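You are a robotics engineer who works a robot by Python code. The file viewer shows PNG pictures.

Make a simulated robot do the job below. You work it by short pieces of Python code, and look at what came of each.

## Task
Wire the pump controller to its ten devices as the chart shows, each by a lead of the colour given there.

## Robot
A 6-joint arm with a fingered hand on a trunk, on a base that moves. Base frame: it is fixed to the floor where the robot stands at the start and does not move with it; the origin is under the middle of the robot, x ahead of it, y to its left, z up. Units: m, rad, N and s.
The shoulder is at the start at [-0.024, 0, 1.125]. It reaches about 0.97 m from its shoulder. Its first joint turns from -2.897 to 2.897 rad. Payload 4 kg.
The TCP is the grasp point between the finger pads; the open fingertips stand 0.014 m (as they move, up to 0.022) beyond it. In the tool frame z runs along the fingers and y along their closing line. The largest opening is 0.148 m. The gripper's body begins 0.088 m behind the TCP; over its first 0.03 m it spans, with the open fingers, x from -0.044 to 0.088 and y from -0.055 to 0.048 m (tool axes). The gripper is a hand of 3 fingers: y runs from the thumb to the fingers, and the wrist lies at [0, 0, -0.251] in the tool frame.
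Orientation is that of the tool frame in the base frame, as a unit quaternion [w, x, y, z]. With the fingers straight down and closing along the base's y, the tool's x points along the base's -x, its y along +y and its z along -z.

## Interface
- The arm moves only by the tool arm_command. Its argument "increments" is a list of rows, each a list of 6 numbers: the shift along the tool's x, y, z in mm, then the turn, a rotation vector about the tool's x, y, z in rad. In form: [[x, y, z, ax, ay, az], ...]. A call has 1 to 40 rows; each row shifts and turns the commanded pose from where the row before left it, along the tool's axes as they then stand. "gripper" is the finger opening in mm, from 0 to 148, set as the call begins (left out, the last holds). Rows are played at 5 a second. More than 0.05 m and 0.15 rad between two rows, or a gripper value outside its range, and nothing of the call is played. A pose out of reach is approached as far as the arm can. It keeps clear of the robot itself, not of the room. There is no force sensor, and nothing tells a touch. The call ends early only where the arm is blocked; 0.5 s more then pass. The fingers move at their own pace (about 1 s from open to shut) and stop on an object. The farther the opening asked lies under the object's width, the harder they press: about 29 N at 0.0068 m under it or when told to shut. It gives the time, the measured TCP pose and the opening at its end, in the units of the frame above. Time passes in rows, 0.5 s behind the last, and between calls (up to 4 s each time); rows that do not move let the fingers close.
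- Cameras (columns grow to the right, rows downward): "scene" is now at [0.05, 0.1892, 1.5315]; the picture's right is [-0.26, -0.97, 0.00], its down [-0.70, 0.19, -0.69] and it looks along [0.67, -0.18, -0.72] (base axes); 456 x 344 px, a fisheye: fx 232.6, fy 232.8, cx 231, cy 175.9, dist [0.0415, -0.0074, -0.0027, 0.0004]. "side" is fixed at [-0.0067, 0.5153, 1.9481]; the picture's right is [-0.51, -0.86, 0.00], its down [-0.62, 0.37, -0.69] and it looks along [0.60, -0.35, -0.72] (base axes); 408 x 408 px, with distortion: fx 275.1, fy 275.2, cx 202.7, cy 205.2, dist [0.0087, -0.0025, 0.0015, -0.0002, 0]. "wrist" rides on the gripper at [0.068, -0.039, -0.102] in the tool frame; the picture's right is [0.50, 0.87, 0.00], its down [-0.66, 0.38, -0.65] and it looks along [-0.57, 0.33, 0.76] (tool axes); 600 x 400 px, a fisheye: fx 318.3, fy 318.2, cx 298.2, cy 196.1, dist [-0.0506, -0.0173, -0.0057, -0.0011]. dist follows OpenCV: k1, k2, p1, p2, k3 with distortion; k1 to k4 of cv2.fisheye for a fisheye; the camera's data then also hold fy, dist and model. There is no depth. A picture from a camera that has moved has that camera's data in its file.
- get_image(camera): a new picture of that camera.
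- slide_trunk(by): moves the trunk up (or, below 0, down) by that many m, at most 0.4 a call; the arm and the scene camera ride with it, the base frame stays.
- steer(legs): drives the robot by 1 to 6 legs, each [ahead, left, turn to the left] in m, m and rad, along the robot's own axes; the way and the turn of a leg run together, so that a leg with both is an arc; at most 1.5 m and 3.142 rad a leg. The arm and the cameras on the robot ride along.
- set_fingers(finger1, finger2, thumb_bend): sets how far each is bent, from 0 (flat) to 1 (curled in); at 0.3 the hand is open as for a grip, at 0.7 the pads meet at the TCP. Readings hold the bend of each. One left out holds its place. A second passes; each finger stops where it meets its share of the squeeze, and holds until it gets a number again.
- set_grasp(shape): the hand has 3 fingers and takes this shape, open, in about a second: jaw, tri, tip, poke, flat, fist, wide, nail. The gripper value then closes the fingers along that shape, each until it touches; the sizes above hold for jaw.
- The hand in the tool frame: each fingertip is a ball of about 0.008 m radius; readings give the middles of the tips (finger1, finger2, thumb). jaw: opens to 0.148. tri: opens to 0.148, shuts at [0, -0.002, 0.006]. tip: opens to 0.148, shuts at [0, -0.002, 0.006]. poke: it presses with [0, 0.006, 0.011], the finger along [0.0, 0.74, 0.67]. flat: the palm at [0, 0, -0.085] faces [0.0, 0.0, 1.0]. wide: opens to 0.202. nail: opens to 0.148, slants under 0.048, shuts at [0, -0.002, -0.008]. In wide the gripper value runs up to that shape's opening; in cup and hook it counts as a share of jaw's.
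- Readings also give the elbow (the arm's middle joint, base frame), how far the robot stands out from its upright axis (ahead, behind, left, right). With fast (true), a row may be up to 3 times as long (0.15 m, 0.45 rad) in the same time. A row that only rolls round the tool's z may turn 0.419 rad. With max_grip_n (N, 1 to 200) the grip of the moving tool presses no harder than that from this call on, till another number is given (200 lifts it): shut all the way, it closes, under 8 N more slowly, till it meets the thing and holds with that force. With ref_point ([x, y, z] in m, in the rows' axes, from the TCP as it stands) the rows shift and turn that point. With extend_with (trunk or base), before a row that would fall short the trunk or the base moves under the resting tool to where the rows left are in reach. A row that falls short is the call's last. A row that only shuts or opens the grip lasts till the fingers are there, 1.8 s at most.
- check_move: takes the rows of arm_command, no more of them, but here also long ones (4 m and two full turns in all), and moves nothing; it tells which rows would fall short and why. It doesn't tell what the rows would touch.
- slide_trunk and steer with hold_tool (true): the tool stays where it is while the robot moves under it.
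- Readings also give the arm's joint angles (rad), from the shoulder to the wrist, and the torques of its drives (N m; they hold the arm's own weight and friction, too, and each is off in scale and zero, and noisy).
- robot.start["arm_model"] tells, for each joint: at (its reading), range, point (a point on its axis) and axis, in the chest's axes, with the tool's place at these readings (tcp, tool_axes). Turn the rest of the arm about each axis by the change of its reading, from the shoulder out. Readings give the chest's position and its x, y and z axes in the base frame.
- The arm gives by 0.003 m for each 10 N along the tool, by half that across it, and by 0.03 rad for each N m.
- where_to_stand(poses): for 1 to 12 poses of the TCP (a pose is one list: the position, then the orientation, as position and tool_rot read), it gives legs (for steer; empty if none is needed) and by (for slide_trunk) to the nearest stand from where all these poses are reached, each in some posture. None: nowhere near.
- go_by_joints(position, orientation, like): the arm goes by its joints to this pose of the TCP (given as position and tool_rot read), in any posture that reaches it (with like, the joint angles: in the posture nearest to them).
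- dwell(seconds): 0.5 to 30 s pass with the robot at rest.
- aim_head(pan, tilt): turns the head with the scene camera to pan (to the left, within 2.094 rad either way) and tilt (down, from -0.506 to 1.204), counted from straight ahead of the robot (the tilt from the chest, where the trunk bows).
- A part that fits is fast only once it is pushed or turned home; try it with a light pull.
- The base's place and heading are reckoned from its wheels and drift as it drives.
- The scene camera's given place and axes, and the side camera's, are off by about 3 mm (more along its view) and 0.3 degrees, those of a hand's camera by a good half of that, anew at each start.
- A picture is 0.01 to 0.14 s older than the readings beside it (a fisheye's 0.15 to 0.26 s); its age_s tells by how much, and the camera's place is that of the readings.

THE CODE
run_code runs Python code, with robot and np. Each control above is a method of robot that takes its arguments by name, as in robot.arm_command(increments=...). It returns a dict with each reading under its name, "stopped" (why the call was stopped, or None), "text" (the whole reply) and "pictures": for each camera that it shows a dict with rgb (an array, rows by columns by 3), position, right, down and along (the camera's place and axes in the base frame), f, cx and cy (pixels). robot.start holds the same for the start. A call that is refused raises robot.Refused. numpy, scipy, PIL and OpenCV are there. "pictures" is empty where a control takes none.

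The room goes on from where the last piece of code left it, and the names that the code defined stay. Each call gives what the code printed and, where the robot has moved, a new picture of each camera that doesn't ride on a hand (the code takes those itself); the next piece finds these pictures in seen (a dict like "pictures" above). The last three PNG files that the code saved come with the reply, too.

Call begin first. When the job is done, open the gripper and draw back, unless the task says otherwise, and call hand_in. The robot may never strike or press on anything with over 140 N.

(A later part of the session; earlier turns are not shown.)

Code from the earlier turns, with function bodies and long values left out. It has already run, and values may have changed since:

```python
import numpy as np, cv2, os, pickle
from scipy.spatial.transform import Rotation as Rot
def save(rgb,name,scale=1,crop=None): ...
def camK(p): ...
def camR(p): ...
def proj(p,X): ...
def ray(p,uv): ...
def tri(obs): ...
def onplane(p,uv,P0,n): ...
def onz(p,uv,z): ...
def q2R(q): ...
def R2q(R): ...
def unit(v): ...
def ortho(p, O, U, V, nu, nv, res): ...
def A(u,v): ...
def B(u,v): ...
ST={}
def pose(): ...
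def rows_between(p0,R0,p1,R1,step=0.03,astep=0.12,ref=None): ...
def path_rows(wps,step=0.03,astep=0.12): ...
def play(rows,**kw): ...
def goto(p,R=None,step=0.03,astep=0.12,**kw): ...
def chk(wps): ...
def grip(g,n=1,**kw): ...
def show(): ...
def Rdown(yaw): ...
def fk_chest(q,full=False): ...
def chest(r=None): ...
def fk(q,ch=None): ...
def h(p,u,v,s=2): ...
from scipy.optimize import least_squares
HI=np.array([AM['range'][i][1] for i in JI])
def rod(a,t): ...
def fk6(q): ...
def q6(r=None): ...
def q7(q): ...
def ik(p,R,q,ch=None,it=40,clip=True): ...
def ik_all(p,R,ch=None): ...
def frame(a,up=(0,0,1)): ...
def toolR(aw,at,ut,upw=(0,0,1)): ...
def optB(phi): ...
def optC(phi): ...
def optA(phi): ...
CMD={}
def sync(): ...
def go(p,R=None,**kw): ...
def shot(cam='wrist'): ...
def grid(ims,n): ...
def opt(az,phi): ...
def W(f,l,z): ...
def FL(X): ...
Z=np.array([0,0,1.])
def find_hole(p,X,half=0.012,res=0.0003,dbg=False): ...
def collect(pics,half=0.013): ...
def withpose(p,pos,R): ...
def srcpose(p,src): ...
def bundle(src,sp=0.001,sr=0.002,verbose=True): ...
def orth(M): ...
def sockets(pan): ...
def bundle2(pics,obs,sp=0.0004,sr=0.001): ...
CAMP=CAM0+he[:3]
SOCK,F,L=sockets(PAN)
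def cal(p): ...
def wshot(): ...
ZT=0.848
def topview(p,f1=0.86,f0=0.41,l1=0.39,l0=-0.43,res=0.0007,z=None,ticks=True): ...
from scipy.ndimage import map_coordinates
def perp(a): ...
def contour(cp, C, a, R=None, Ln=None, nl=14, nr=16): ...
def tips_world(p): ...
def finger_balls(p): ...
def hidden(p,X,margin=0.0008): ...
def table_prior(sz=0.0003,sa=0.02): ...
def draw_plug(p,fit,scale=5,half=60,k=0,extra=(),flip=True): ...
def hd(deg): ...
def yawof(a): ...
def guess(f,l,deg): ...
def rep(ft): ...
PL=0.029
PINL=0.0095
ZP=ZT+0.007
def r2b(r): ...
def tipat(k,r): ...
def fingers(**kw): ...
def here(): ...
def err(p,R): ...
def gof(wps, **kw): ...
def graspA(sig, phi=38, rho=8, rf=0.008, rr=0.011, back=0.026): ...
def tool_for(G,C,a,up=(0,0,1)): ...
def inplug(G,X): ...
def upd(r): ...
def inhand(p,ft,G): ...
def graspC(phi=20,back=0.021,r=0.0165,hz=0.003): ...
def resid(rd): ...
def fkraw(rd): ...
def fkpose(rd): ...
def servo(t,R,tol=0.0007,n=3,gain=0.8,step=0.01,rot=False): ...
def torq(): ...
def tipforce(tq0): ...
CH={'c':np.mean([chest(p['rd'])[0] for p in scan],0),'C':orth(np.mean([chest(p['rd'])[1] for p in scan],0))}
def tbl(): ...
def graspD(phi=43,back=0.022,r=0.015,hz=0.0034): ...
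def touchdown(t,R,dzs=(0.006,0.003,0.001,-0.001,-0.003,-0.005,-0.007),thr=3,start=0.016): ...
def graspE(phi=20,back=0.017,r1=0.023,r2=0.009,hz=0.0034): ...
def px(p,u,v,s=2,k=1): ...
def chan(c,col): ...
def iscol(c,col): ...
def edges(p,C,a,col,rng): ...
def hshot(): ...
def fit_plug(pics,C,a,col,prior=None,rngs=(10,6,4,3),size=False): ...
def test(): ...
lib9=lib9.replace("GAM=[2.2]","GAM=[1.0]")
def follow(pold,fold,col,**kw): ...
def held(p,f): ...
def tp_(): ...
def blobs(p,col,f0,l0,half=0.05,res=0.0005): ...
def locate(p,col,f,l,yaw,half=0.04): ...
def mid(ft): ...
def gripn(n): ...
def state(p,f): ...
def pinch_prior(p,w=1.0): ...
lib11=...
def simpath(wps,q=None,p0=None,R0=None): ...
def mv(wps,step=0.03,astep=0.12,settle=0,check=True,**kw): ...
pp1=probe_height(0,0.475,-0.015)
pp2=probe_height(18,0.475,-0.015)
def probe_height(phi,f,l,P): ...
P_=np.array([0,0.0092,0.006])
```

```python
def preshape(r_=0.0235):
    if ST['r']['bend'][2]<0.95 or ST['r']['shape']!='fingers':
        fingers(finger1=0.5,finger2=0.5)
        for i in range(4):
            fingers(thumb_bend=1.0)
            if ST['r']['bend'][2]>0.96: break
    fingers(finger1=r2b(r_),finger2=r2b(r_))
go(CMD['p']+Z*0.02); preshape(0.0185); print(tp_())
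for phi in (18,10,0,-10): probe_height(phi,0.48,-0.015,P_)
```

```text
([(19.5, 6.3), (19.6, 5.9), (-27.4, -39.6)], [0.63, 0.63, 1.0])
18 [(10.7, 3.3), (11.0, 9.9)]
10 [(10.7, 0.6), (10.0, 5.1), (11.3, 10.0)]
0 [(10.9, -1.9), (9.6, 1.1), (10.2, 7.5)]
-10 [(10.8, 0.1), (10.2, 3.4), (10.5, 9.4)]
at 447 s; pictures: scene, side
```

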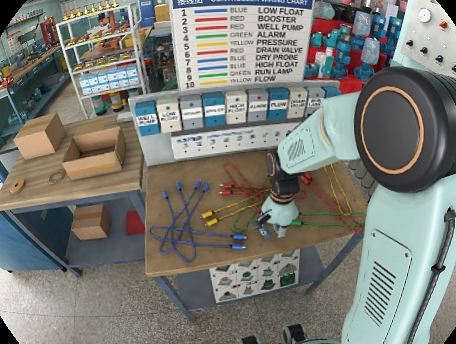

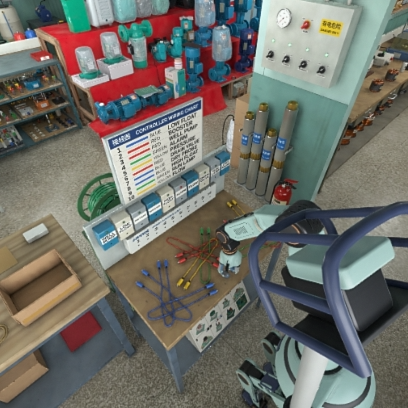

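```python
def preshape_nail(g=27):
    fingers(finger1=0.5,finger2=0.5)
    upd(robot.set_grasp(shape='nail')); grip(60,3,max_grip_n=200); grip(g,6)
    for i in range(4):
        fingers(thumb_bend=1.0)
        if ST['r']['bend'][2]>0.96: break
    print(tp_())
def graspN(phi=15,back=0.021,r=0.016,hz=0.003):
    a,u=optC(phi); l=np.cross(u,a); P=np.array([0,r/2,-0.008])
    return dict(a=a,u=u,l=l,C=P+a*back-u*hz,P=P)
go(CMD['p']+Z*0.07); preshape_nail(29)
G=graspN()
t,R=tool_for(G,*guess(0.715,0.30,15)); gof([(t+Z*0.08,R),(t+Z*0.035,R)],settle=3)
pa=wshot(); ft=locate(pa,'blue',0.715,0.30,15); rep(ft)
save(pa['rgb'][::-1,::-1],'a.png',2); save(topview(pa,0.80,0.64,0.36,0.2,0.0002),'b.png')
```

```text
([(22.5, -7.8), (23.1, -7.9), (-28.7, -40.1)], [0.67, 0.67, 1.0])
  plug mid [0.7189 0.2976 0.855 ] yaw 14.5 pitch -0.5 n 51 [36, 3, 12] med 0.06 [0. 0.]
at 460 s; pictures: scene, side, a.png, b.png
```

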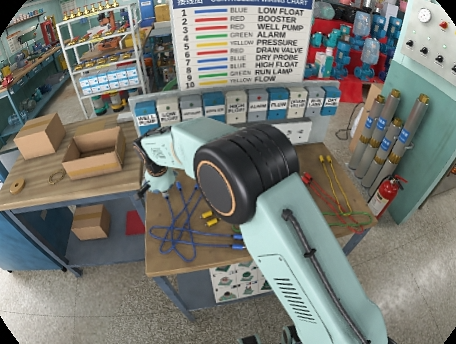

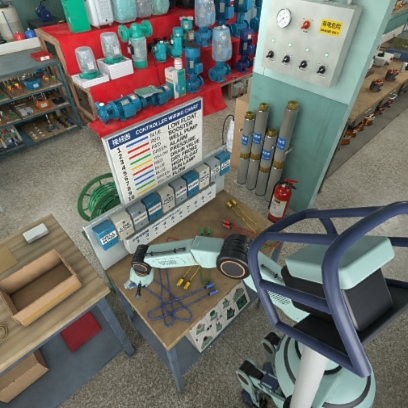

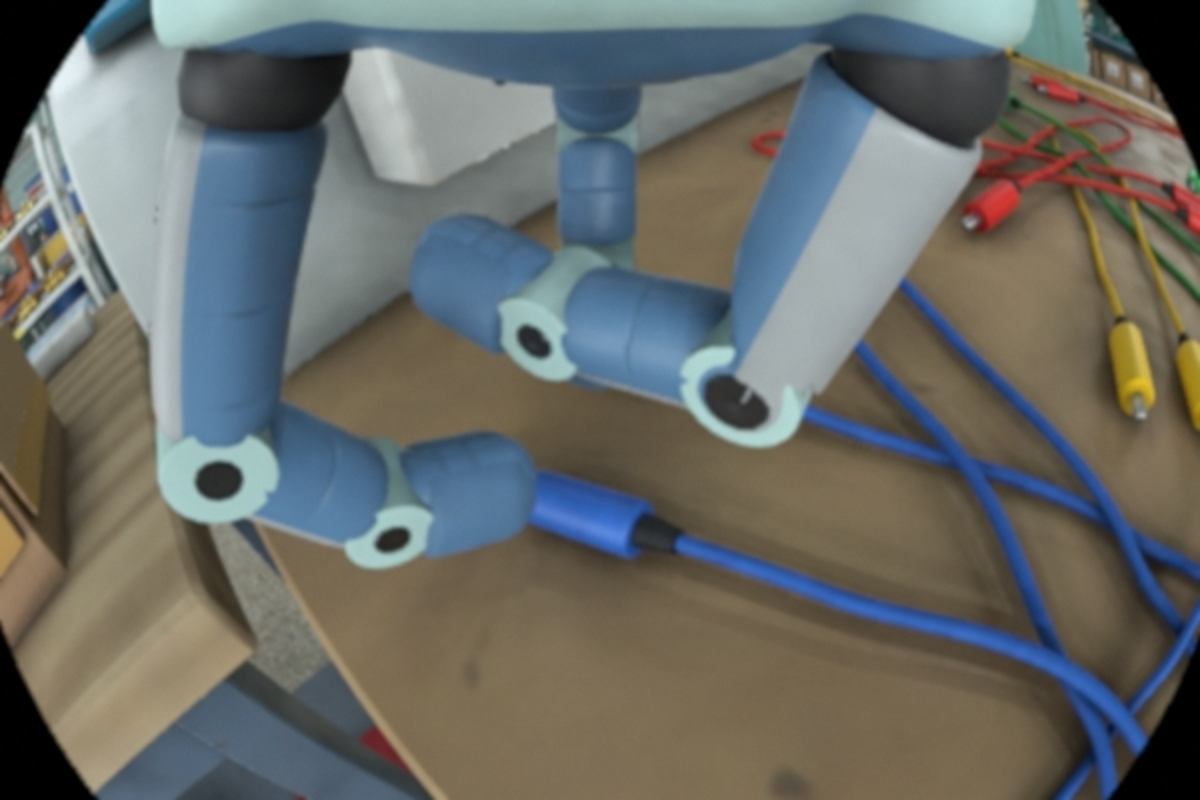

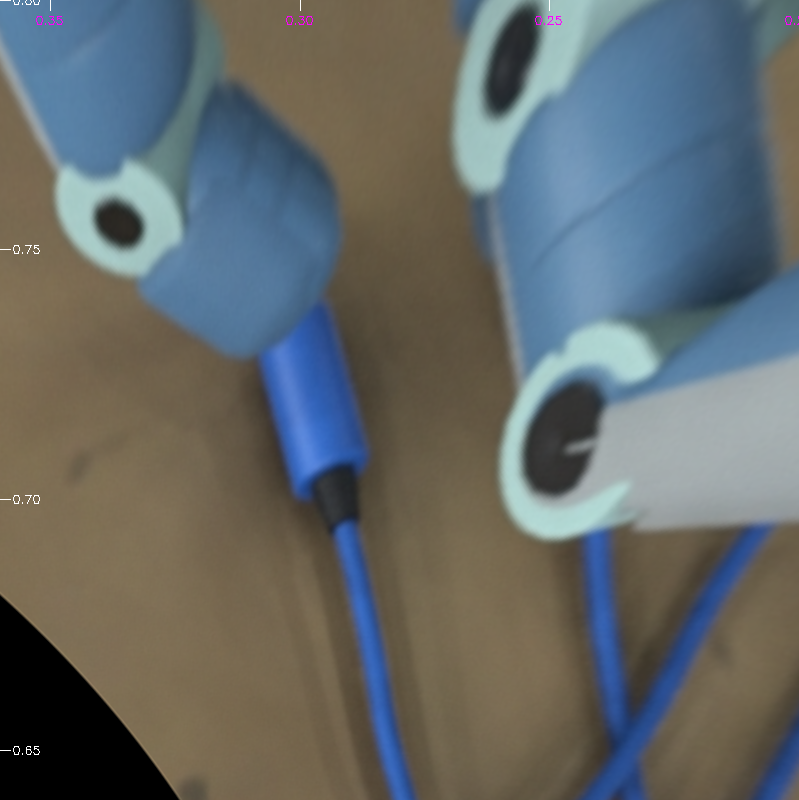

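```python
t,R=tool_for(G,ft['C'],hd(yawof(ft['a'])))
gripn(10)
tq0=touchdown(t,R,thr=1.0,dzs=(0.004,0.002,0.001,0,-0.001,-0.002,-0.003))
pb=hshot(); fb=fit_plug(pb,ft['C'],ft['a'],'blue',prior=table_prior()); state(pb,fb)
ims=[draw_plug(pb,fb,4)]
fingers(finger1=0.9,finger2=0.9); print(tipforce(tq0).round(1),tp_())
pl=hshot(); fl=fit_plug(pl,fb['C'],fb['a'],'blue',prior=table_prior()); state(pl,fl); ims.append(draw_plug(pl,fl,4))
upd(robot.dwell(seconds=1)); print(tipforce(tq0).round(1),tp_())
pl,fl=follow(pl,fl,'blue'); state(pl,fl); ims.append(draw_plug(pl,fl,4))
def tipgap(): T=np.array(ST['r']['fingertips']); return np.linalg.norm(T[0]-T[1])
for dz in (0.008,0.03,0.05):
    go(CMD['p']+Z*dz,step=0.008,settle=2); pl,fl=follow(pl,fl,'blue'); state(pl,fl); ims.append(draw_plug(pl,fl,4))
    if tipgap()<0.021: break
save(grid(ims,3),'a.png')
```

```text
0.004 [-0.1 -1.   3.2] [ 0.6 -0.7 -0.4]
   0.002 [-0.4 -0.8  0.7] [-0.2 -0.4  0.5]
   0.001 [0.1 0.9 0.8] [-0.1 -0.8  0.2]
   0 [ 0.5 -0.1  0.3] [ 0.2 -0.5  0. ]
   -0.001 [-0.5 -0.4 -1.2] [0.5 0.2 0.3]
   -0.002 [-0.2 -0.2 -1.2] [0.8 0.1 1.7]
   C [-0.1  1.   1.4] yaw 1.1 pitch 0.4 | back 17.3 offset 3.0 | tips [[-18.2, 19.8, 4.4], [-16.6, -19.4, 4.1]] n [12, 20, 12] 0.13
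[1.7 0.2 3.7] ([(19.5, -8.1), (19.8, -8.3), (-28.4, -37.8)], [0.69, 0.69, 1.0])
   C [-0.2  1.2  0.6] yaw 1.6 pitch 0.5 | back 19.4 offset 3.1 | tips [[-19.3, 16.9, 3.6], [-19.9, -17.6, 3.6]] n [8, 18, 10] 0.09
[ 1.2 -0.3  4.1] ([(19.5, -8.1), (19.8, -8.3), (-27.9, -39.5)], [0.69, 0.69, 1.0])
   C [0.3 0.9 0.4] yaw 2.5 pitch 1.9 | back 19.8 offset 3.8 | tips [[-19.3, 16.9, 3.6], [-19.9, -17.6, 3.6]] n [8, 18, 10] 0.14
   C [ 1.  -0.8 -6.7] yaw -0.7 pitch -1.2 | back 20.4 offset 8.8 | tips [[-19.0, 19.0, 2.3], [-19.4, -19.2, 2.9]] n [25, 16, 9] 0.31
   C [ 1.3 -0.4 -0.6] yaw -0.6 pitch -3.3 | back 20.7 offset 2.0 | tips [[-19.0, 19.0, 2.3], [-19.4, -19.2, 2.9]] n [0, 0, 0] 9.00
   C [ 1.3 -0.4 -0.6] yaw -0.6 pitch -3.3 | back 20.7 offset 2.0 | tips [[-19.0, 19.0, 2.3], [-19.4, -19.2, 2.9]] n [0, 0, 0] 9.00
at 474 s; pictures: scene, side, a.png
```

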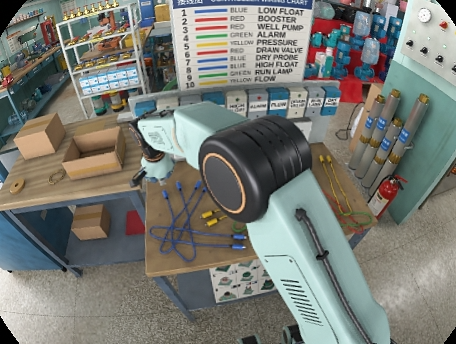

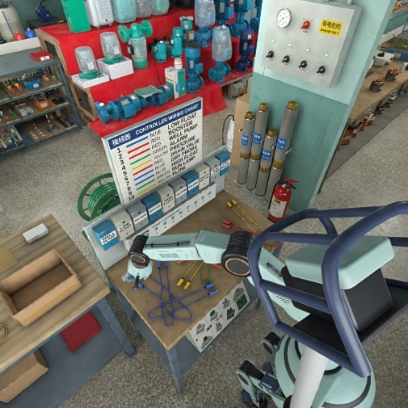

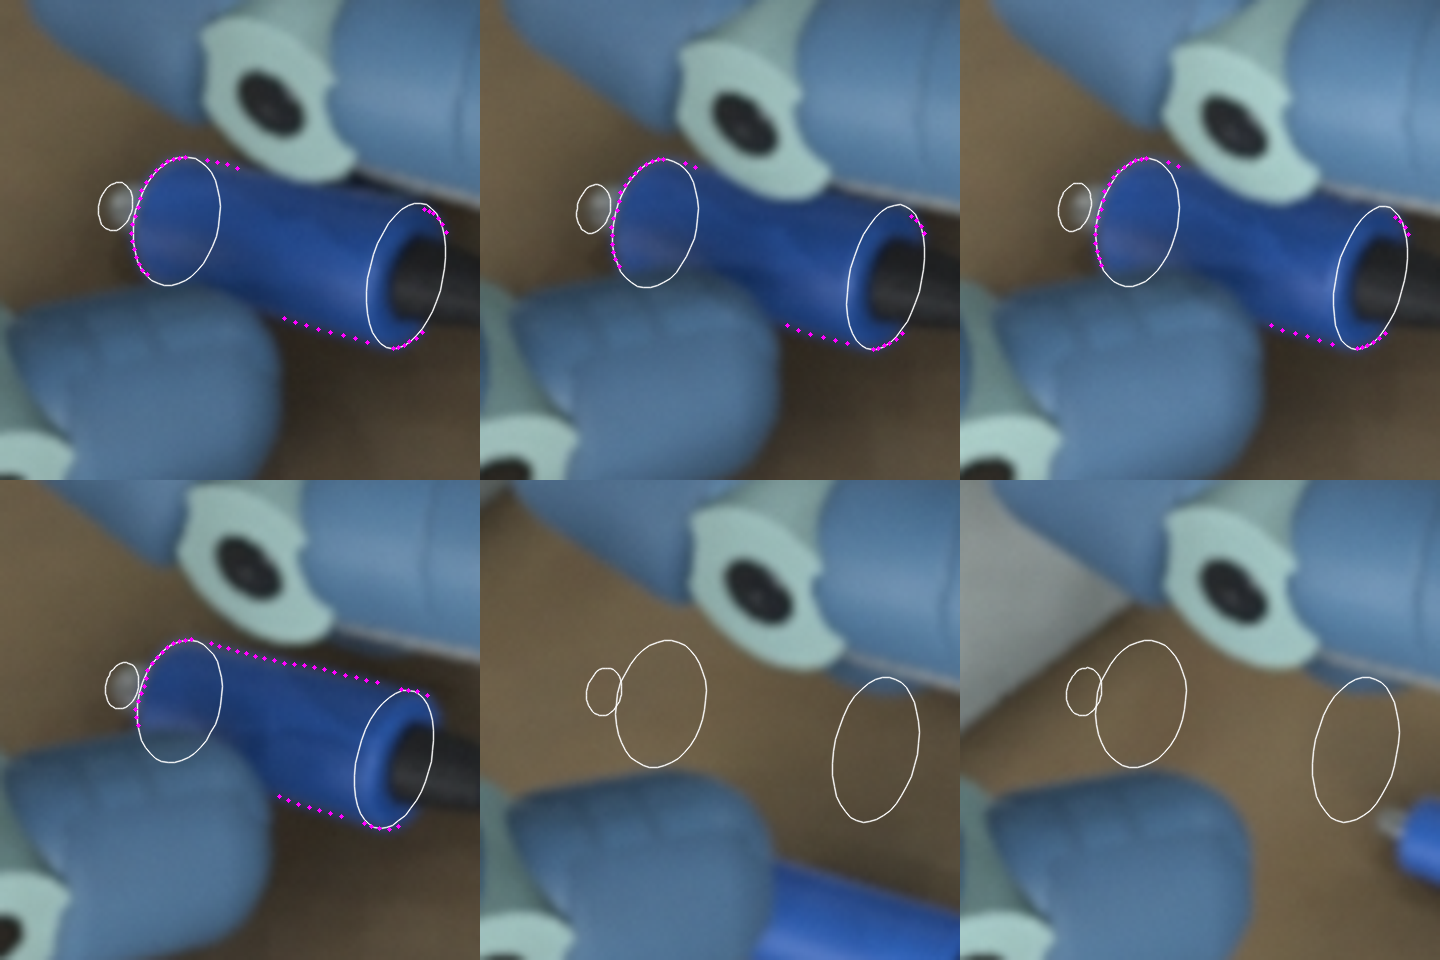

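```python
for g,fn in ((8,200),(0,12)):
    preshape_nail(29); t0=ST['r']['time_s']
    go(CMD['p']+Z*0.0003,gripper=g,max_grip_n=fn); print(g,ST['r']['time_s']-t0,tp_())
    fingers(thumb_bend=1.0); print(ST['r']['time_s']-t0,tp_())
    fingers(thumb_bend=1.0); print(ST['r']['time_s']-t0,tp_())
```

```text
([(23.8, -7.6), (21.5, -7.5), (-24.9, -36.8)], [0.67, 0.67, 0.98])
8 0.6999999999999886 ([(12.5, -8.6), (12.6, -7.6), (9.5, -9.5)], [0.72, 0.73, 0.62])
1.8999999999999773 ([(12.5, -8.6), (12.9, -7.9), (-27.9, -37.7)], [0.72, 0.73, 1.0])
2.7999999999999545 ([(12.5, -8.6), (12.9, -7.9), (-28.3, -40.1)], [0.72, 0.73, 1.0])
([(22.5, -8.3), (21.7, -8.1), (-27.5, -39.1)], [0.67, 0.67, 1.0])
0 1.2999999999999545 ([(9.5, -7.3), (9.6, -6.8), (5.0, -8.3)], [0.73, 0.73, 0.65])
2.5 ([(11.5, -6.3), (11.4, -6.4), (-1.1, -8.6)], [0.72, 0.72, 0.77])
3.3999999999999773 ([(12.5, -6.3), (12.8, -6.2), (-3.2, -6.8)], [0.72, 0.72, 0.74])
at 496 s; pictures: scene, side
```

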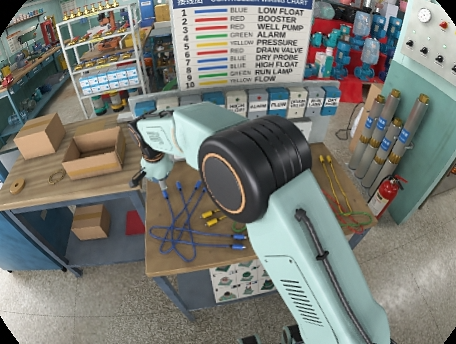

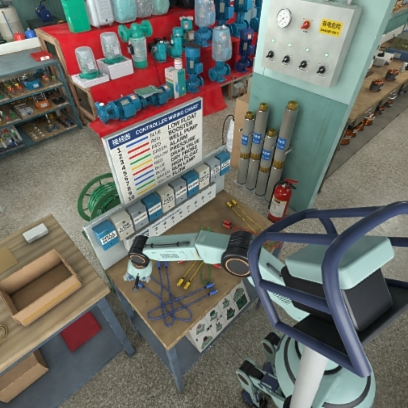

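```python
preshape_nail(28)
t,R=tool_for(G,ft['C'],hd(yawof(ft['a']))); gof([(t+Z*0.025,R)],settle=3,max_grip_n=14)
pa=wshot(); ft=locate(pa,'blue',*mid(ft)); rep(ft)
t,R=tool_for(G,ft['C'],hd(yawof(ft['a'])))
tq0=touchdown(t,R,thr=0.9,dzs=(0.003,0.001,0,-0.001))
pb=hshot(); fb=fit_plug(pb,ft['C'],ft['a'],'blue',prior=table_prior()); state(pb,fb)
ims=[draw_plug(pb,fb,4)]; pl,fl=pb,fb
for i in range(2):
    fingers(finger1=0.93,finger2=0.93); print(tipforce(tq0).round(1),tp_())
    pl,fl=follow(pl,fl,'blue'); state(pl,fl); ims.append(draw_plug(pl,fl,4))
    if tipgap()<0.029: break
for dz in (0.008,0.03,0.05):
    go(CMD['p']+Z*dz,step=0.008,settle=2); pl,fl=follow(pl,fl,'blue'); state(pl,fl); ims.append(draw_plug(pl,fl,4))
    if tipgap()<0.021 or tipgap()>0.032: break
save(grid(ims,3),'a.png')
```

```text
([(21.9, -8.2), (22.0, -7.8), (-28.3, -39.6)], [0.68, 0.68, 1.0])
  plug mid [0.7187 0.297  0.8552] yaw 14.4 pitch -0.4 n 44 [32, 0, 12] med 0.17 [0. 0.]
   0.003 [0.4 0.1 2.1] [-0.6 -0.5  0.5]
   0.001 [ 0.   0.1 -0.1] [-0.9 -0.2  0.4]
   0 [ 0.3  0.5 -0.3] [ 1.   0.7 -0.5]
   -0.001 [ 0.3  0.5 -0.3] [-0.   0.3  0.3]
   C [0.2 0.5 0.7] yaw 1.9 pitch 1.4 | back 17.9 offset 3.6 | tips [[-17.9, 18.8, 4.0], [-17.9, -18.9, 3.6]] n [12, 19, 11] 0.10
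[ 0.1  0.1 -0.4] ([(15.3, -10.6), (14.5, -10.9), (-27.1, -41.6)], [0.73, 0.73, 1.0])
   C [-3.2  0.8  2.5] yaw 1.3 pitch -1.6 | back 19.9 offset 2.2 | tips [[-22.4, 13.5, 5.3], [-23.7, -13.3, 5.3]] n [3, 16, 6] 0.16
   C [-3.3  0.6  2.4] yaw 0.7 pitch -2.1 | back 19.9 offset 2.2 | tips [[-22.4, 13.5, 5.3], [-23.7, -13.3, 5.3]] n [3, 17, 6] 0.12
   C [-3.4  0.4  2.7] yaw 0.3 pitch -0.7 | back 19.7 offset 2.3 | tips [[-22.4, 13.5, 5.3], [-23.7, -13.3, 5.3]] n [3, 17, 7] 0.12
   C [-3.2  0.2  3.5] yaw -0.2 pitch 1.8 | back 19.8 offset 2.4 | tips [[-22.4, 13.5, 5.3], [-23.7, -13.3, 5.3]] n [3, 15, 5] 0.08
at 517 s; pictures: scene, side, a.png
```

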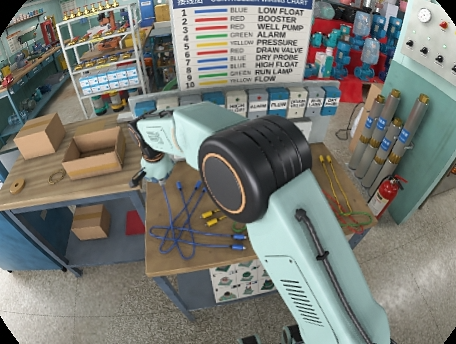

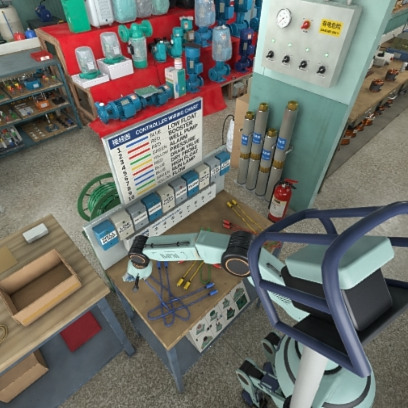

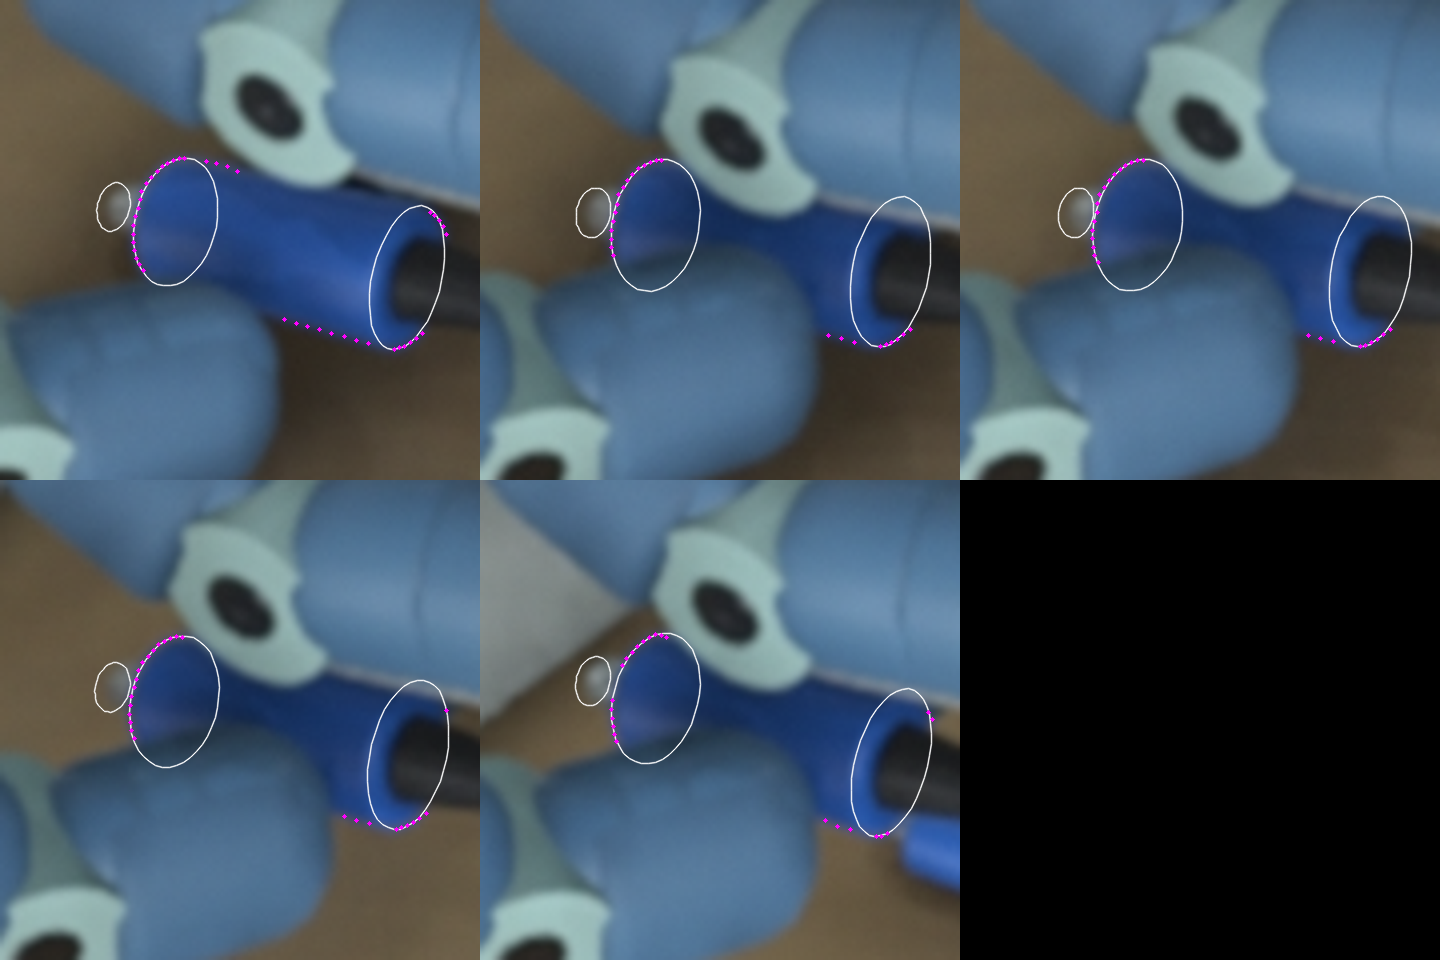

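```python
ims=[]
go(CMD['p']-Z*0.07,step=0.015,settle=2); pl,fl=follow(pl,fl,'blue'); state(pl,fl); ims.append(draw_plug(pl,fl,4))
gripn(24); fingers(finger1=0.95,finger2=0.95); print(tp_())
pl,fl=follow(pl,fl,'blue'); state(pl,fl); ims.append(draw_plug(pl,fl,4))
for dz in (0.07,0.11):
    if tipgap()<0.021: break
    go(CMD['p']+Z*dz-F*0.01,step=0.015,settle=2); pl,fl=follow(pl,fl,'blue'); state(pl,fl); ims.append(draw_plug(pl,fl,4))
save(grid(ims,2),'a.png')
```

```text
C [-3.3  0.4  3.3] yaw 0.4 pitch 0.8 | back 20.5 offset 2.4 | tips [[-24.0, 13.2, 5.4], [-23.7, -13.3, 5.3]] n [3, 18, 7] 0.11
([(12.5, -7.6), (11.9, -7.6), (-27.9, -40.5)], [0.72, 0.72, 1.0])
   C [-3.8  0.7 -1.2] yaw 1.2 pitch 2.8 | back 20.3 offset 3.8 | tips [[-23.6, 11.4, 1.9], [-25.0, -11.6, 1.5]] n [4, 17, 8] 0.20
   C [-3.9  0.4 -0.9] yaw 0.1 pitch 3.1 | back 20.2 offset 3.7 | tips [[-23.6, 11.4, 1.9], [-25.0, -11.6, 1.5]] n [2, 16, 7] 0.12
   C [-4.1  1.2 -0.9] yaw 1.3 pitch 2.9 | back 20.8 offset 3.2 | tips [[-25.0, 12.3, 0.9], [-25.0, -11.6, 1.5]] n [2, 2, 8] 0.27
at 524 s; pictures: scene, side, a.png
```

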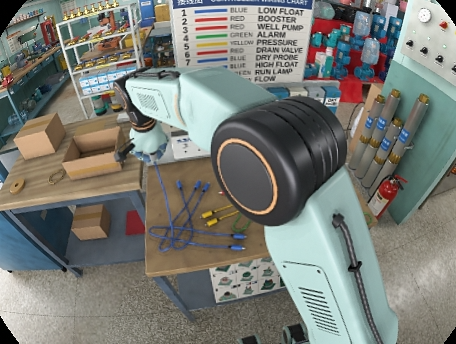

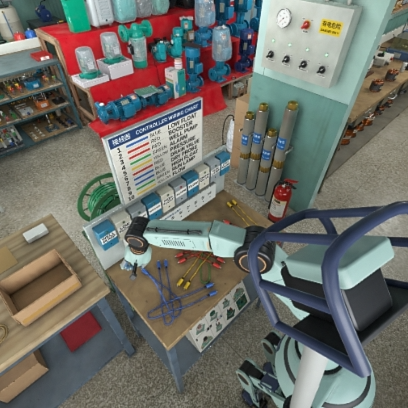

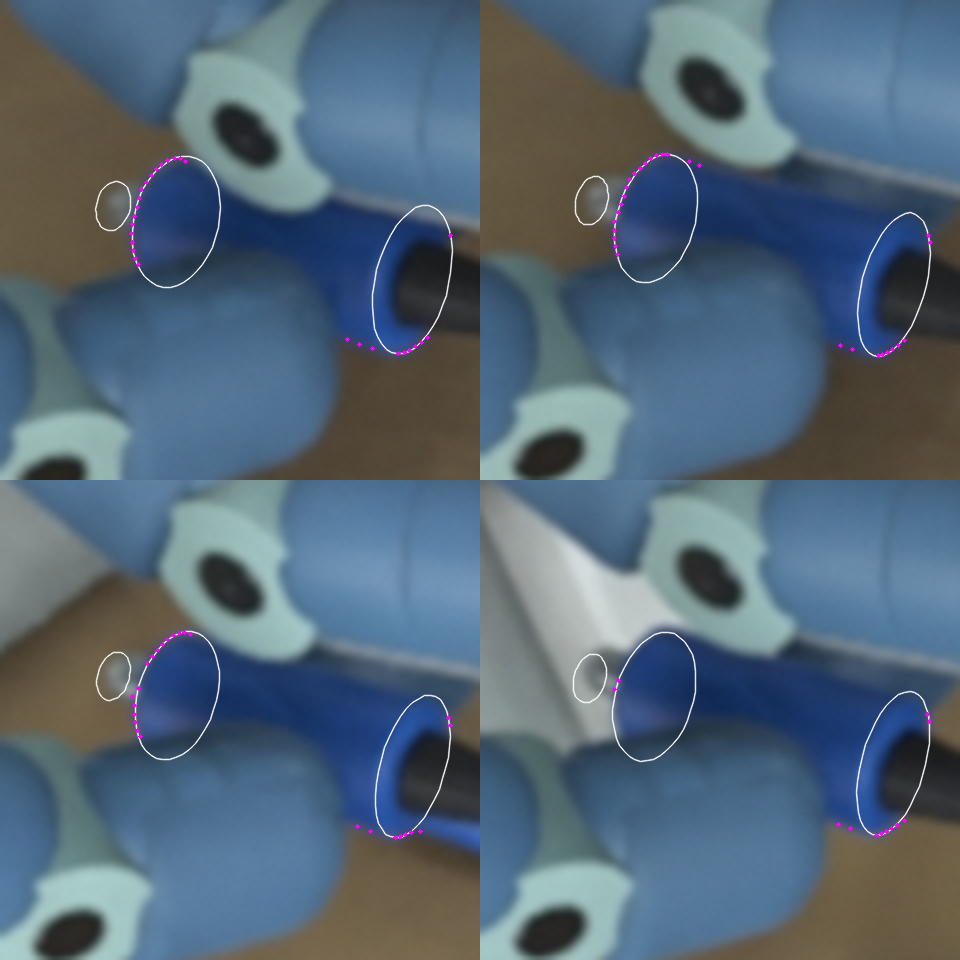

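```python
lib9=lib9.replace("(co[2]-co[0]>9 or co[1]-co[0]>12)","(co[2]-co[0]>0.2*co[2]+2 or co[1]-co[0]>0.1*co[1]+2)"); open('lib9.py','w').write(lib9)
_fol=follow; exec(lib9); follow=_fol
fl=fit_plug(pl,fl['C'],fl['a'],'blue',prior=pinch_prior(pl)); state(pl,fl)
H=held(pl,fl); t,R=tool_for(G,W(0.73,0.30,ZP+0.014),hd(8))
gof([(t+Z*0.05,R,0.02),(t,R,0.01)]); print(tp_()); gripn(3); print(tp_()); upd(robot.dwell(seconds=1)); print(tp_())
fingers(finger1=0.62,finger2=0.62); print(tp_())
go(CMD['p']+Z*0.04); preshape_nail(28)
G=graspN(phi=24,back=0.022,hz=0.0037)
t,R=tool_for(G,*guess(0.715,0.30,8)); gof([(t+Z*0.022,R)],settle=3,max_grip_n=14)
pa=wshot(); ft=locate(pa,'blue',0.715,0.30,8); rep(ft); save(draw_plug(pa,ft),'a.png')
```

```text
C [-3.9  0.1 -2.4] yaw -1.2 pitch -0.4 | back 21.2 offset 3.4 | tips [[-25.0, 12.3, 0.9], [-25.0, -11.6, 1.5]] n [2, 16, 8] 0.16
([(12.5, -7.0), (13.7, -7.6), (-27.9, -39.6)], [0.72, 0.72, 1.0])
([(14.0, -6.1), (13.7, -7.6), (-27.0, -40.2)], [0.72, 0.72, 1.0])
([(14.0, -6.1), (13.6, -6.9), (-26.6, -41.0)], [0.72, 0.72, 1.0])
([(17.2, -4.5), (16.2, -4.6), (-26.8, -42.0)], [0.7, 0.7, 1.0])
([(22.4, -8.9), (22.3, -8.1), (-26.1, -36.3)], [0.67, 0.68, 0.98])
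  plug mid [0.7287 0.3014 0.8547] yaw 43.5 pitch 0.1 n 27 [17, 0, 10] med 0.51 [0. 0.]
at 541 s; pictures: scene, side, a.png
```

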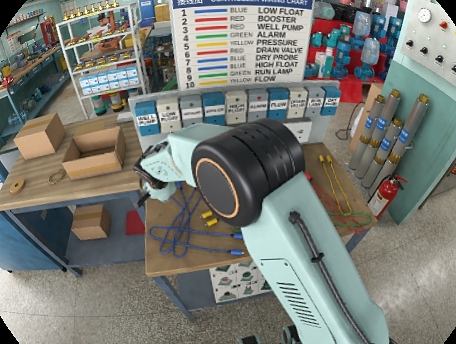

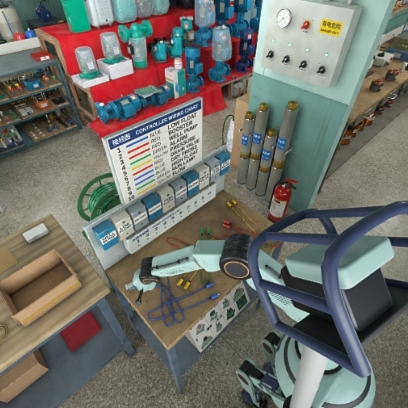

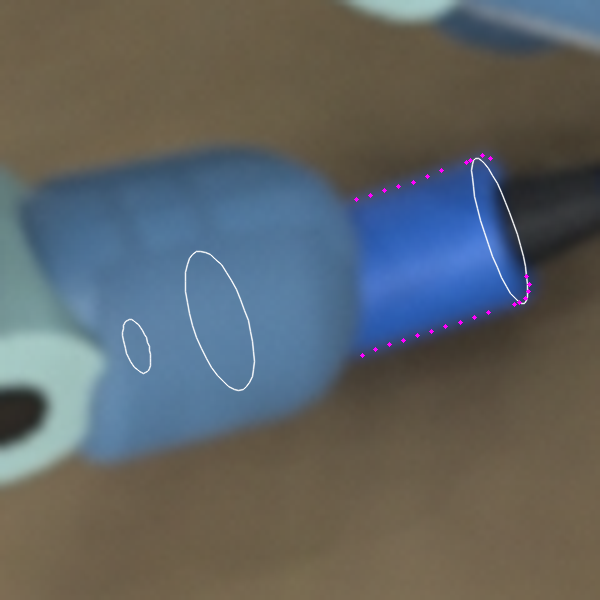

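```python
lib12=r'''
def tipgap(): T=np.array(ST['r']['fingertips']); return np.linalg.norm(T[0]-T[1])
def look_at(col,f,l,yaw,d=0.05,via=0.0,half=0.035):
    t,R=tool_for(G,*guess(f,l,yaw)); v=R@unit(CAMP-(G['C']-G['a']*PL/2)); w=[(t+v*d+Z*via,R)] if via else []
    gof(w+[(t+v*d,R)],settle=3); p=wshot(); ft=locate(p,col,f,l,yaw,half); rep(ft); return p,ft
def pinch(ft,force=14,b=0.93,side=0.0,ims=None):
    col=ft['col']; a=hd(yawof(ft['a'])); C=ft['C'].copy(); C[2]=ZP; t,R=tool_for(G,C,a); t=t+np.cross(Z,a)*side
    gof([(t+Z*0.024,R,0.02),(t+Z*0.016,R,0.01)],max_grip_n=force); servo(t+Z*0.016,R,tol=0.001,n=2); go(CMD['p']-Z*0.003); tq0=torq(); base=CMD['p']-Z*0.013
    for dz in (0.004,0.0015,0.0005,-0.0005):
        go(base+Z*dz,step=0.005); f=tipforce(tq0); e=err(t,R)[0]
        if f[2]>1.5 or e[2]<0.3: break
    print('  down',dz,e,f.round(1))
    pb=hshot(); fb=fit_plug(pb,ft['C'],ft['a'],col,prior=table_prior()); state(pb,fb)
    if ims is not None: ims.append(draw_plug(pb,fb,4))
    return pb,fb,f
def close(pl,fl,b=0.93,ims=None):
    for i in range(3):
        fingers(finger1=b,finger2=b)
        if tipgap()<0.0295: break
    pl,fl=follow(pl,fl,fl['col']); state(pl,fl)
    if ims is not None: ims.append(draw_plug(pl,fl,4))
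    return pl,fl
def lift(pl,fl,v,step=0.008,ims=None):
    go(CMD['p']+v,step=step,settle=2); pl,fl=follow(pl,fl,fl['col']); state(pl,fl)
    if ims is not None: ims.append(draw_plug(pl,fl,4))
    return pl,fl
'''
open('lib12.py','w').write(lib12); exec(lib12)
ims=[]
pa,ft=look_at('blue',0.7287,0.3014,40); ims.append(draw_plug(pa,ft,4))
pl,fl,f_=pinch(ft,ims=ims)
pl,fl=close(pl,fl,ims=ims)
pl,fl=lift(pl,fl,Z*0.012,ims=ims)
save(grid(ims,2),'a.png')
```

```text
plug mid [0.7271 0.3007 0.855 ] yaw 44.5 pitch 0.5 n 54 [28, 14, 12] med 0.12 [0. 0.]
  down -0.0005 [-0.   0.5  0.2] [-0.5 -0.5  0.6]
   C [-0.  -0.6 -0.6] yaw -0.7 pitch -0.4 | back 19.5 offset 5.8 | tips [[-19.4, 19.3, 5.9], [-19.7, -19.6, 4.8]] n [15, 15, 12] 0.20
   C [-1.7 -0.5 -1.2] yaw -0.8 pitch 1.4 | back 24.1 offset 7.2 | tips [[-26.2, 14.5, 5.5], [-25.7, -14.0, 5.4]] n [7, 11, 9] 0.28
   C [-1.9 -0.6 -1.3] yaw -1.1 pitch 0.6 | back 23.4 offset 6.9 | tips [[-25.1, 14.0, 5.4], [-25.7, -14.0, 5.4]] n [14, 12, 6] 0.42
at 551 s; pictures: scene, side, a.png
```

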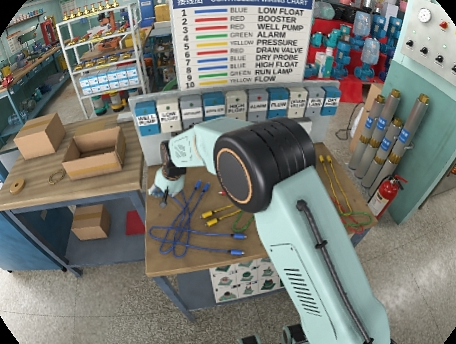

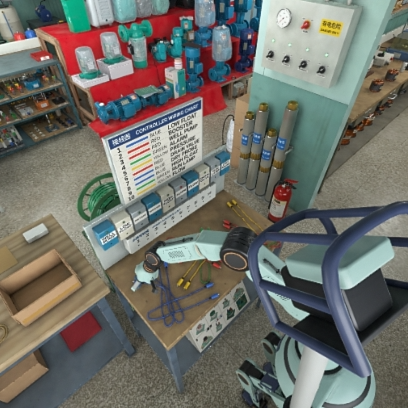

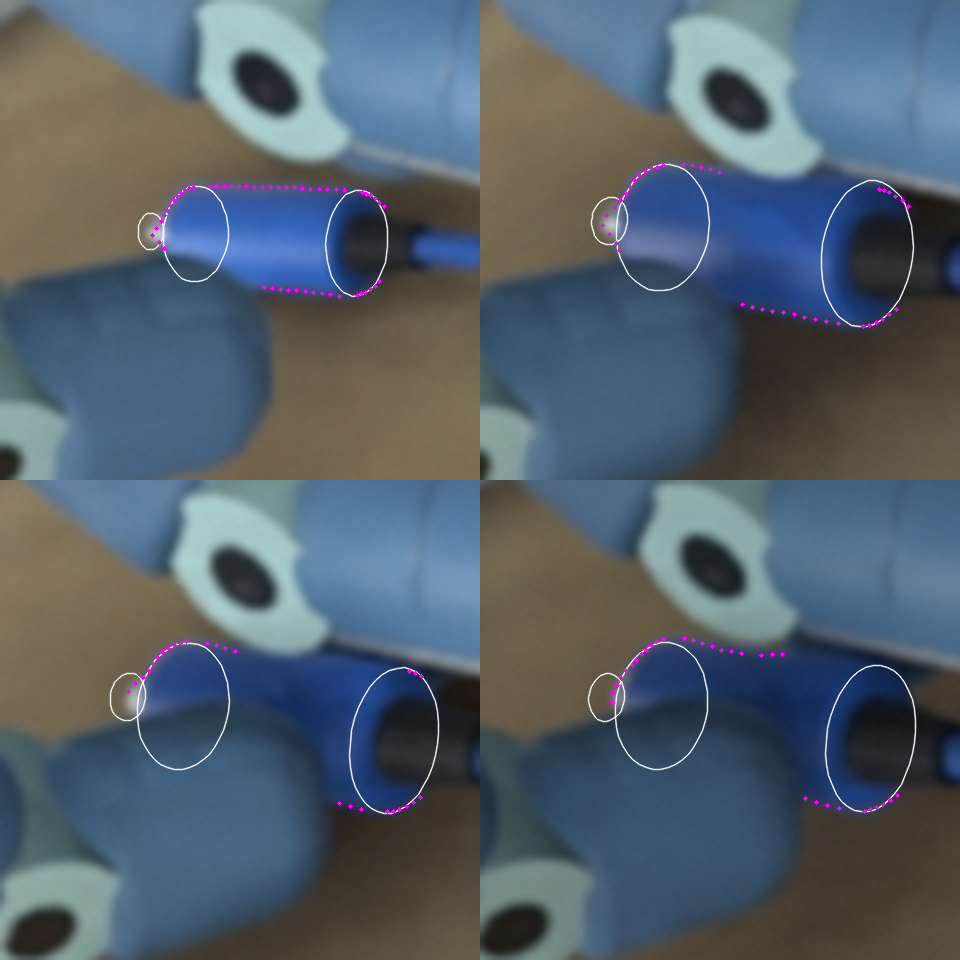

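```python
ims=[]
gripn(20); fingers(finger1=0.97,finger2=0.97); pl,fl=follow(pl,fl,'blue'); state(pl,fl); ims.append(draw_plug(pl,fl,4))
if tipgap()>0.021:
    H=held(pl,fl); t,R=tool_for(H,SOCK['c1']-F*(PINL+0.012),F)
    gof([(here()[0]+Z*0.04,None,0.015),(t-F*0.03,R,0.015),(t,R,0.01)],settle=3)
    pl,fl=follow(pl,fl,'blue'); state(pl,fl); print(FL(fl['C']+fl['a']*PINL-SOCK['c1'])*1000,yawof(fl['a']),np.degrees(fl['a'][2]))
save(pl['rgb'][::-1,::-1],'a.png',2); save(draw_plug(pl,fl,6,70,extra=[(SOCK['c1'],0.003)]),'b.png')
```

```text
C [-0.6 -1.5 -5. ] yaw -4.8 pitch 2.9 | back 22.5 offset 5.2 | tips [[-23.2, 13.1, -0.3], [-23.5, -13.2, -1.5]] n [11, 14, 9] 0.31
   C [-0.3 -1.8 -4. ] yaw -5.3 pitch 12.4 | back 22.5 offset 8.3 | tips [[-23.2, 13.1, -0.3], [-24.9, -12.3, -0.6]] n [10, 17, 12] 0.19
[-9.9529 -3.8117  1.8025] -0.9959786875942813 9.916510323015936
at 556 s; pictures: scene, side, a.png, b.png
```

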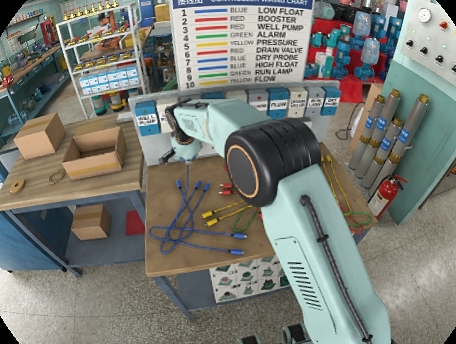

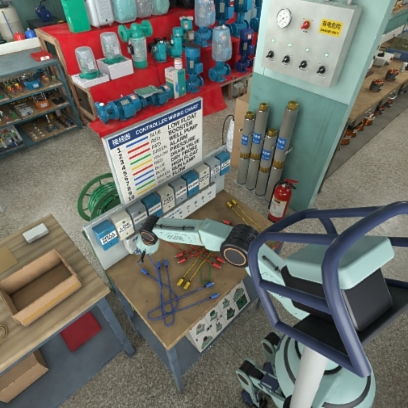

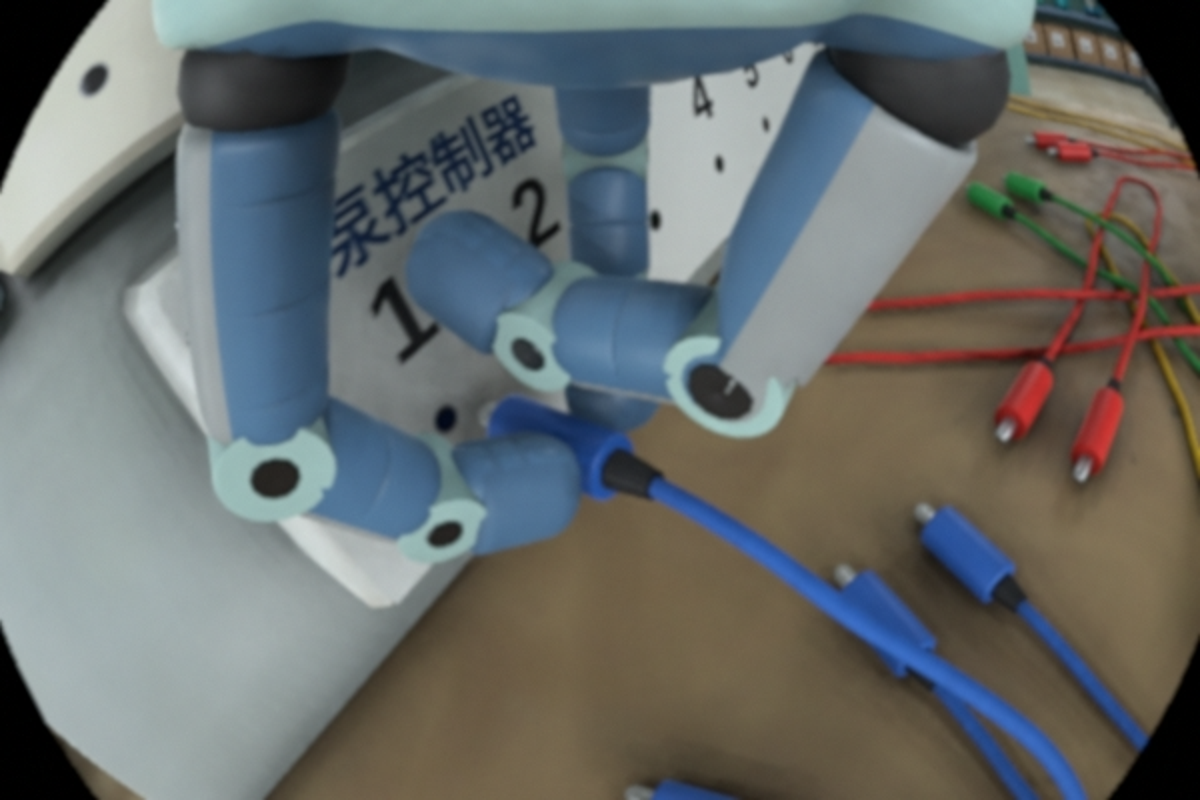

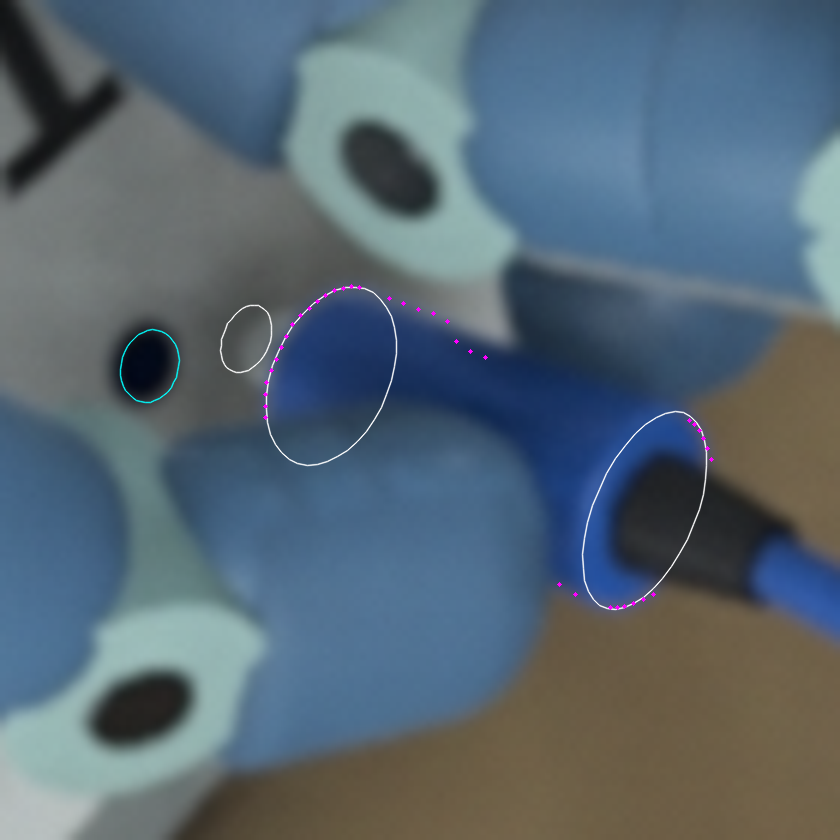

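```python
lib13=r'''
def hole(p,X,half=0.010,res=0.00025):
    n=int(2*half/res)+1; O=X+L*half+Z*half; im=ortho(p,O,-L,-Z,n,n,res).astype(np.float32); g=im.max(2)
    gs=cv2.GaussianBlur(g,(0,0),0.0015/res); k=int((half-0.003)/res); sub=gs[k:-k,k:-k]; j,i=np.unravel_index(sub.argmin(),sub.shape); ci,cj=i+k,j+k
    ii,jj=np.meshgrid(np.arange(n),np.arange(n)); th_=np.linspace(0,2*np.pi,36,endpoint=False); rs=np.arange(0.001,0.0062,0.0001)
    for it in range(3):
        lo=g[np.hypot(ii-ci,jj-cj)*res<0.0012].mean(); P=[]
        pr=map_coordinates(g,[cj+np.sin(th_)[:,None]*rs/res,ci+np.cos(th_)[:,None]*rs/res],order=1,mode='nearest'); hi=pr[:,-12:].mean(1); med=np.median(hi)
        for t,row,h_ in zip(th_,pr,hi):
            if abs(h_-med)>0.25*med or h_-lo<22: continue
            r=rs[0]+(1-np.clip(((row-lo)/(h_-lo)-0.15)/0.7,0,1)).sum()*0.0001; P.append((ci+np.cos(t)*r/res,cj+np.sin(t)*r/res))
        if len(P)<18: return None
        P=np.array(P); s_=least_squares(lambda x:np.r_[np.hypot(P[:,0]-x[0],P[:,1]-x[1])-x[2],(x[2]-0.003/res)*0.7],[ci,cj,0.003/res],loss='cauchy',f_scale=0.8); ci,cj,rr=s_.x
    if not 0.0024<rr*res<0.0037 or np.median(np.abs(s_.fun))*res>0.0004: return None
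    return O-L*ci*res-Z*cj*res
def ang(a): return 'yaw %.1f pitch %.1f'%(yawof(a),np.degrees(np.arcsin(a[2])))
def relpin(p,f,key):
    Xh=hole(p,SOCK[key]); tip=f['C']+f['a']*PINL
    d=FL(tip-(SOCK[key] if Xh is None else Xh))*1000
    print('   pin-hole',d.round(2),ang(f['a']),'hole shift',None if Xh is None else (FL(Xh-SOCK[key])*1000).round(2))
    return d/1000,Xh
def turn_about(P,M):
    # turn the commanded pose by the world rotation M about the point P (measured frame)
    t,R=here(); return CMD['p']+(P+M@(t-P))-t, M@CMD['R']
def rot_to(a,b):
    v=np.cross(a,b); s=np.linalg.norm(v); return Rot.from_rotvec(v/(s+1e-12)*np.arctan2(s,a@b)).as_matrix()
'''
open('lib13.py','w').write(lib13); exec(lib13)
d,Xh=relpin(pl,fl,'c1')
want=unit(F+Z*np.tan(np.radians(3)))
p_,R_=turn_about(fl['C']+fl['a']*PINL,rot_to(fl['a'],want))
go(p_+W(-0.004-d[0],-d[1],-d[2]),R_,step=0.005,astep=0.04,settle=3)
pl,fl=follow(pl,fl,'blue'); state(pl,fl); d,Xh=relpin(pl,fl,'c1')
save(draw_plug(pl,fl,6,70,extra=[(SOCK['c1'],0.003)]),'b.png'); save(pl['rgb'][::-1,::-1],'a.png',2)
```

```text
pin-hole [-9.95 -4.25  1.2 ] yaw -1.0 pitch 10.0 hole shift [0.   0.44 0.6 ]
   C [-0.6 -2.  -3.1] yaw -5.6 pitch 15.2 | back 22.1 offset 8.5 | tips [[-23.2, 13.1, -0.3], [-24.9, -12.3, -0.6]] n [8, 17, 12] 0.16
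   pin-hole [-4.36  0.89  1.7 ] yaw 0.0 pitch 5.5 hole shift [-0.    0.05  0.14]
at 558 s; pictures: scene, side, b.png, a.png
```

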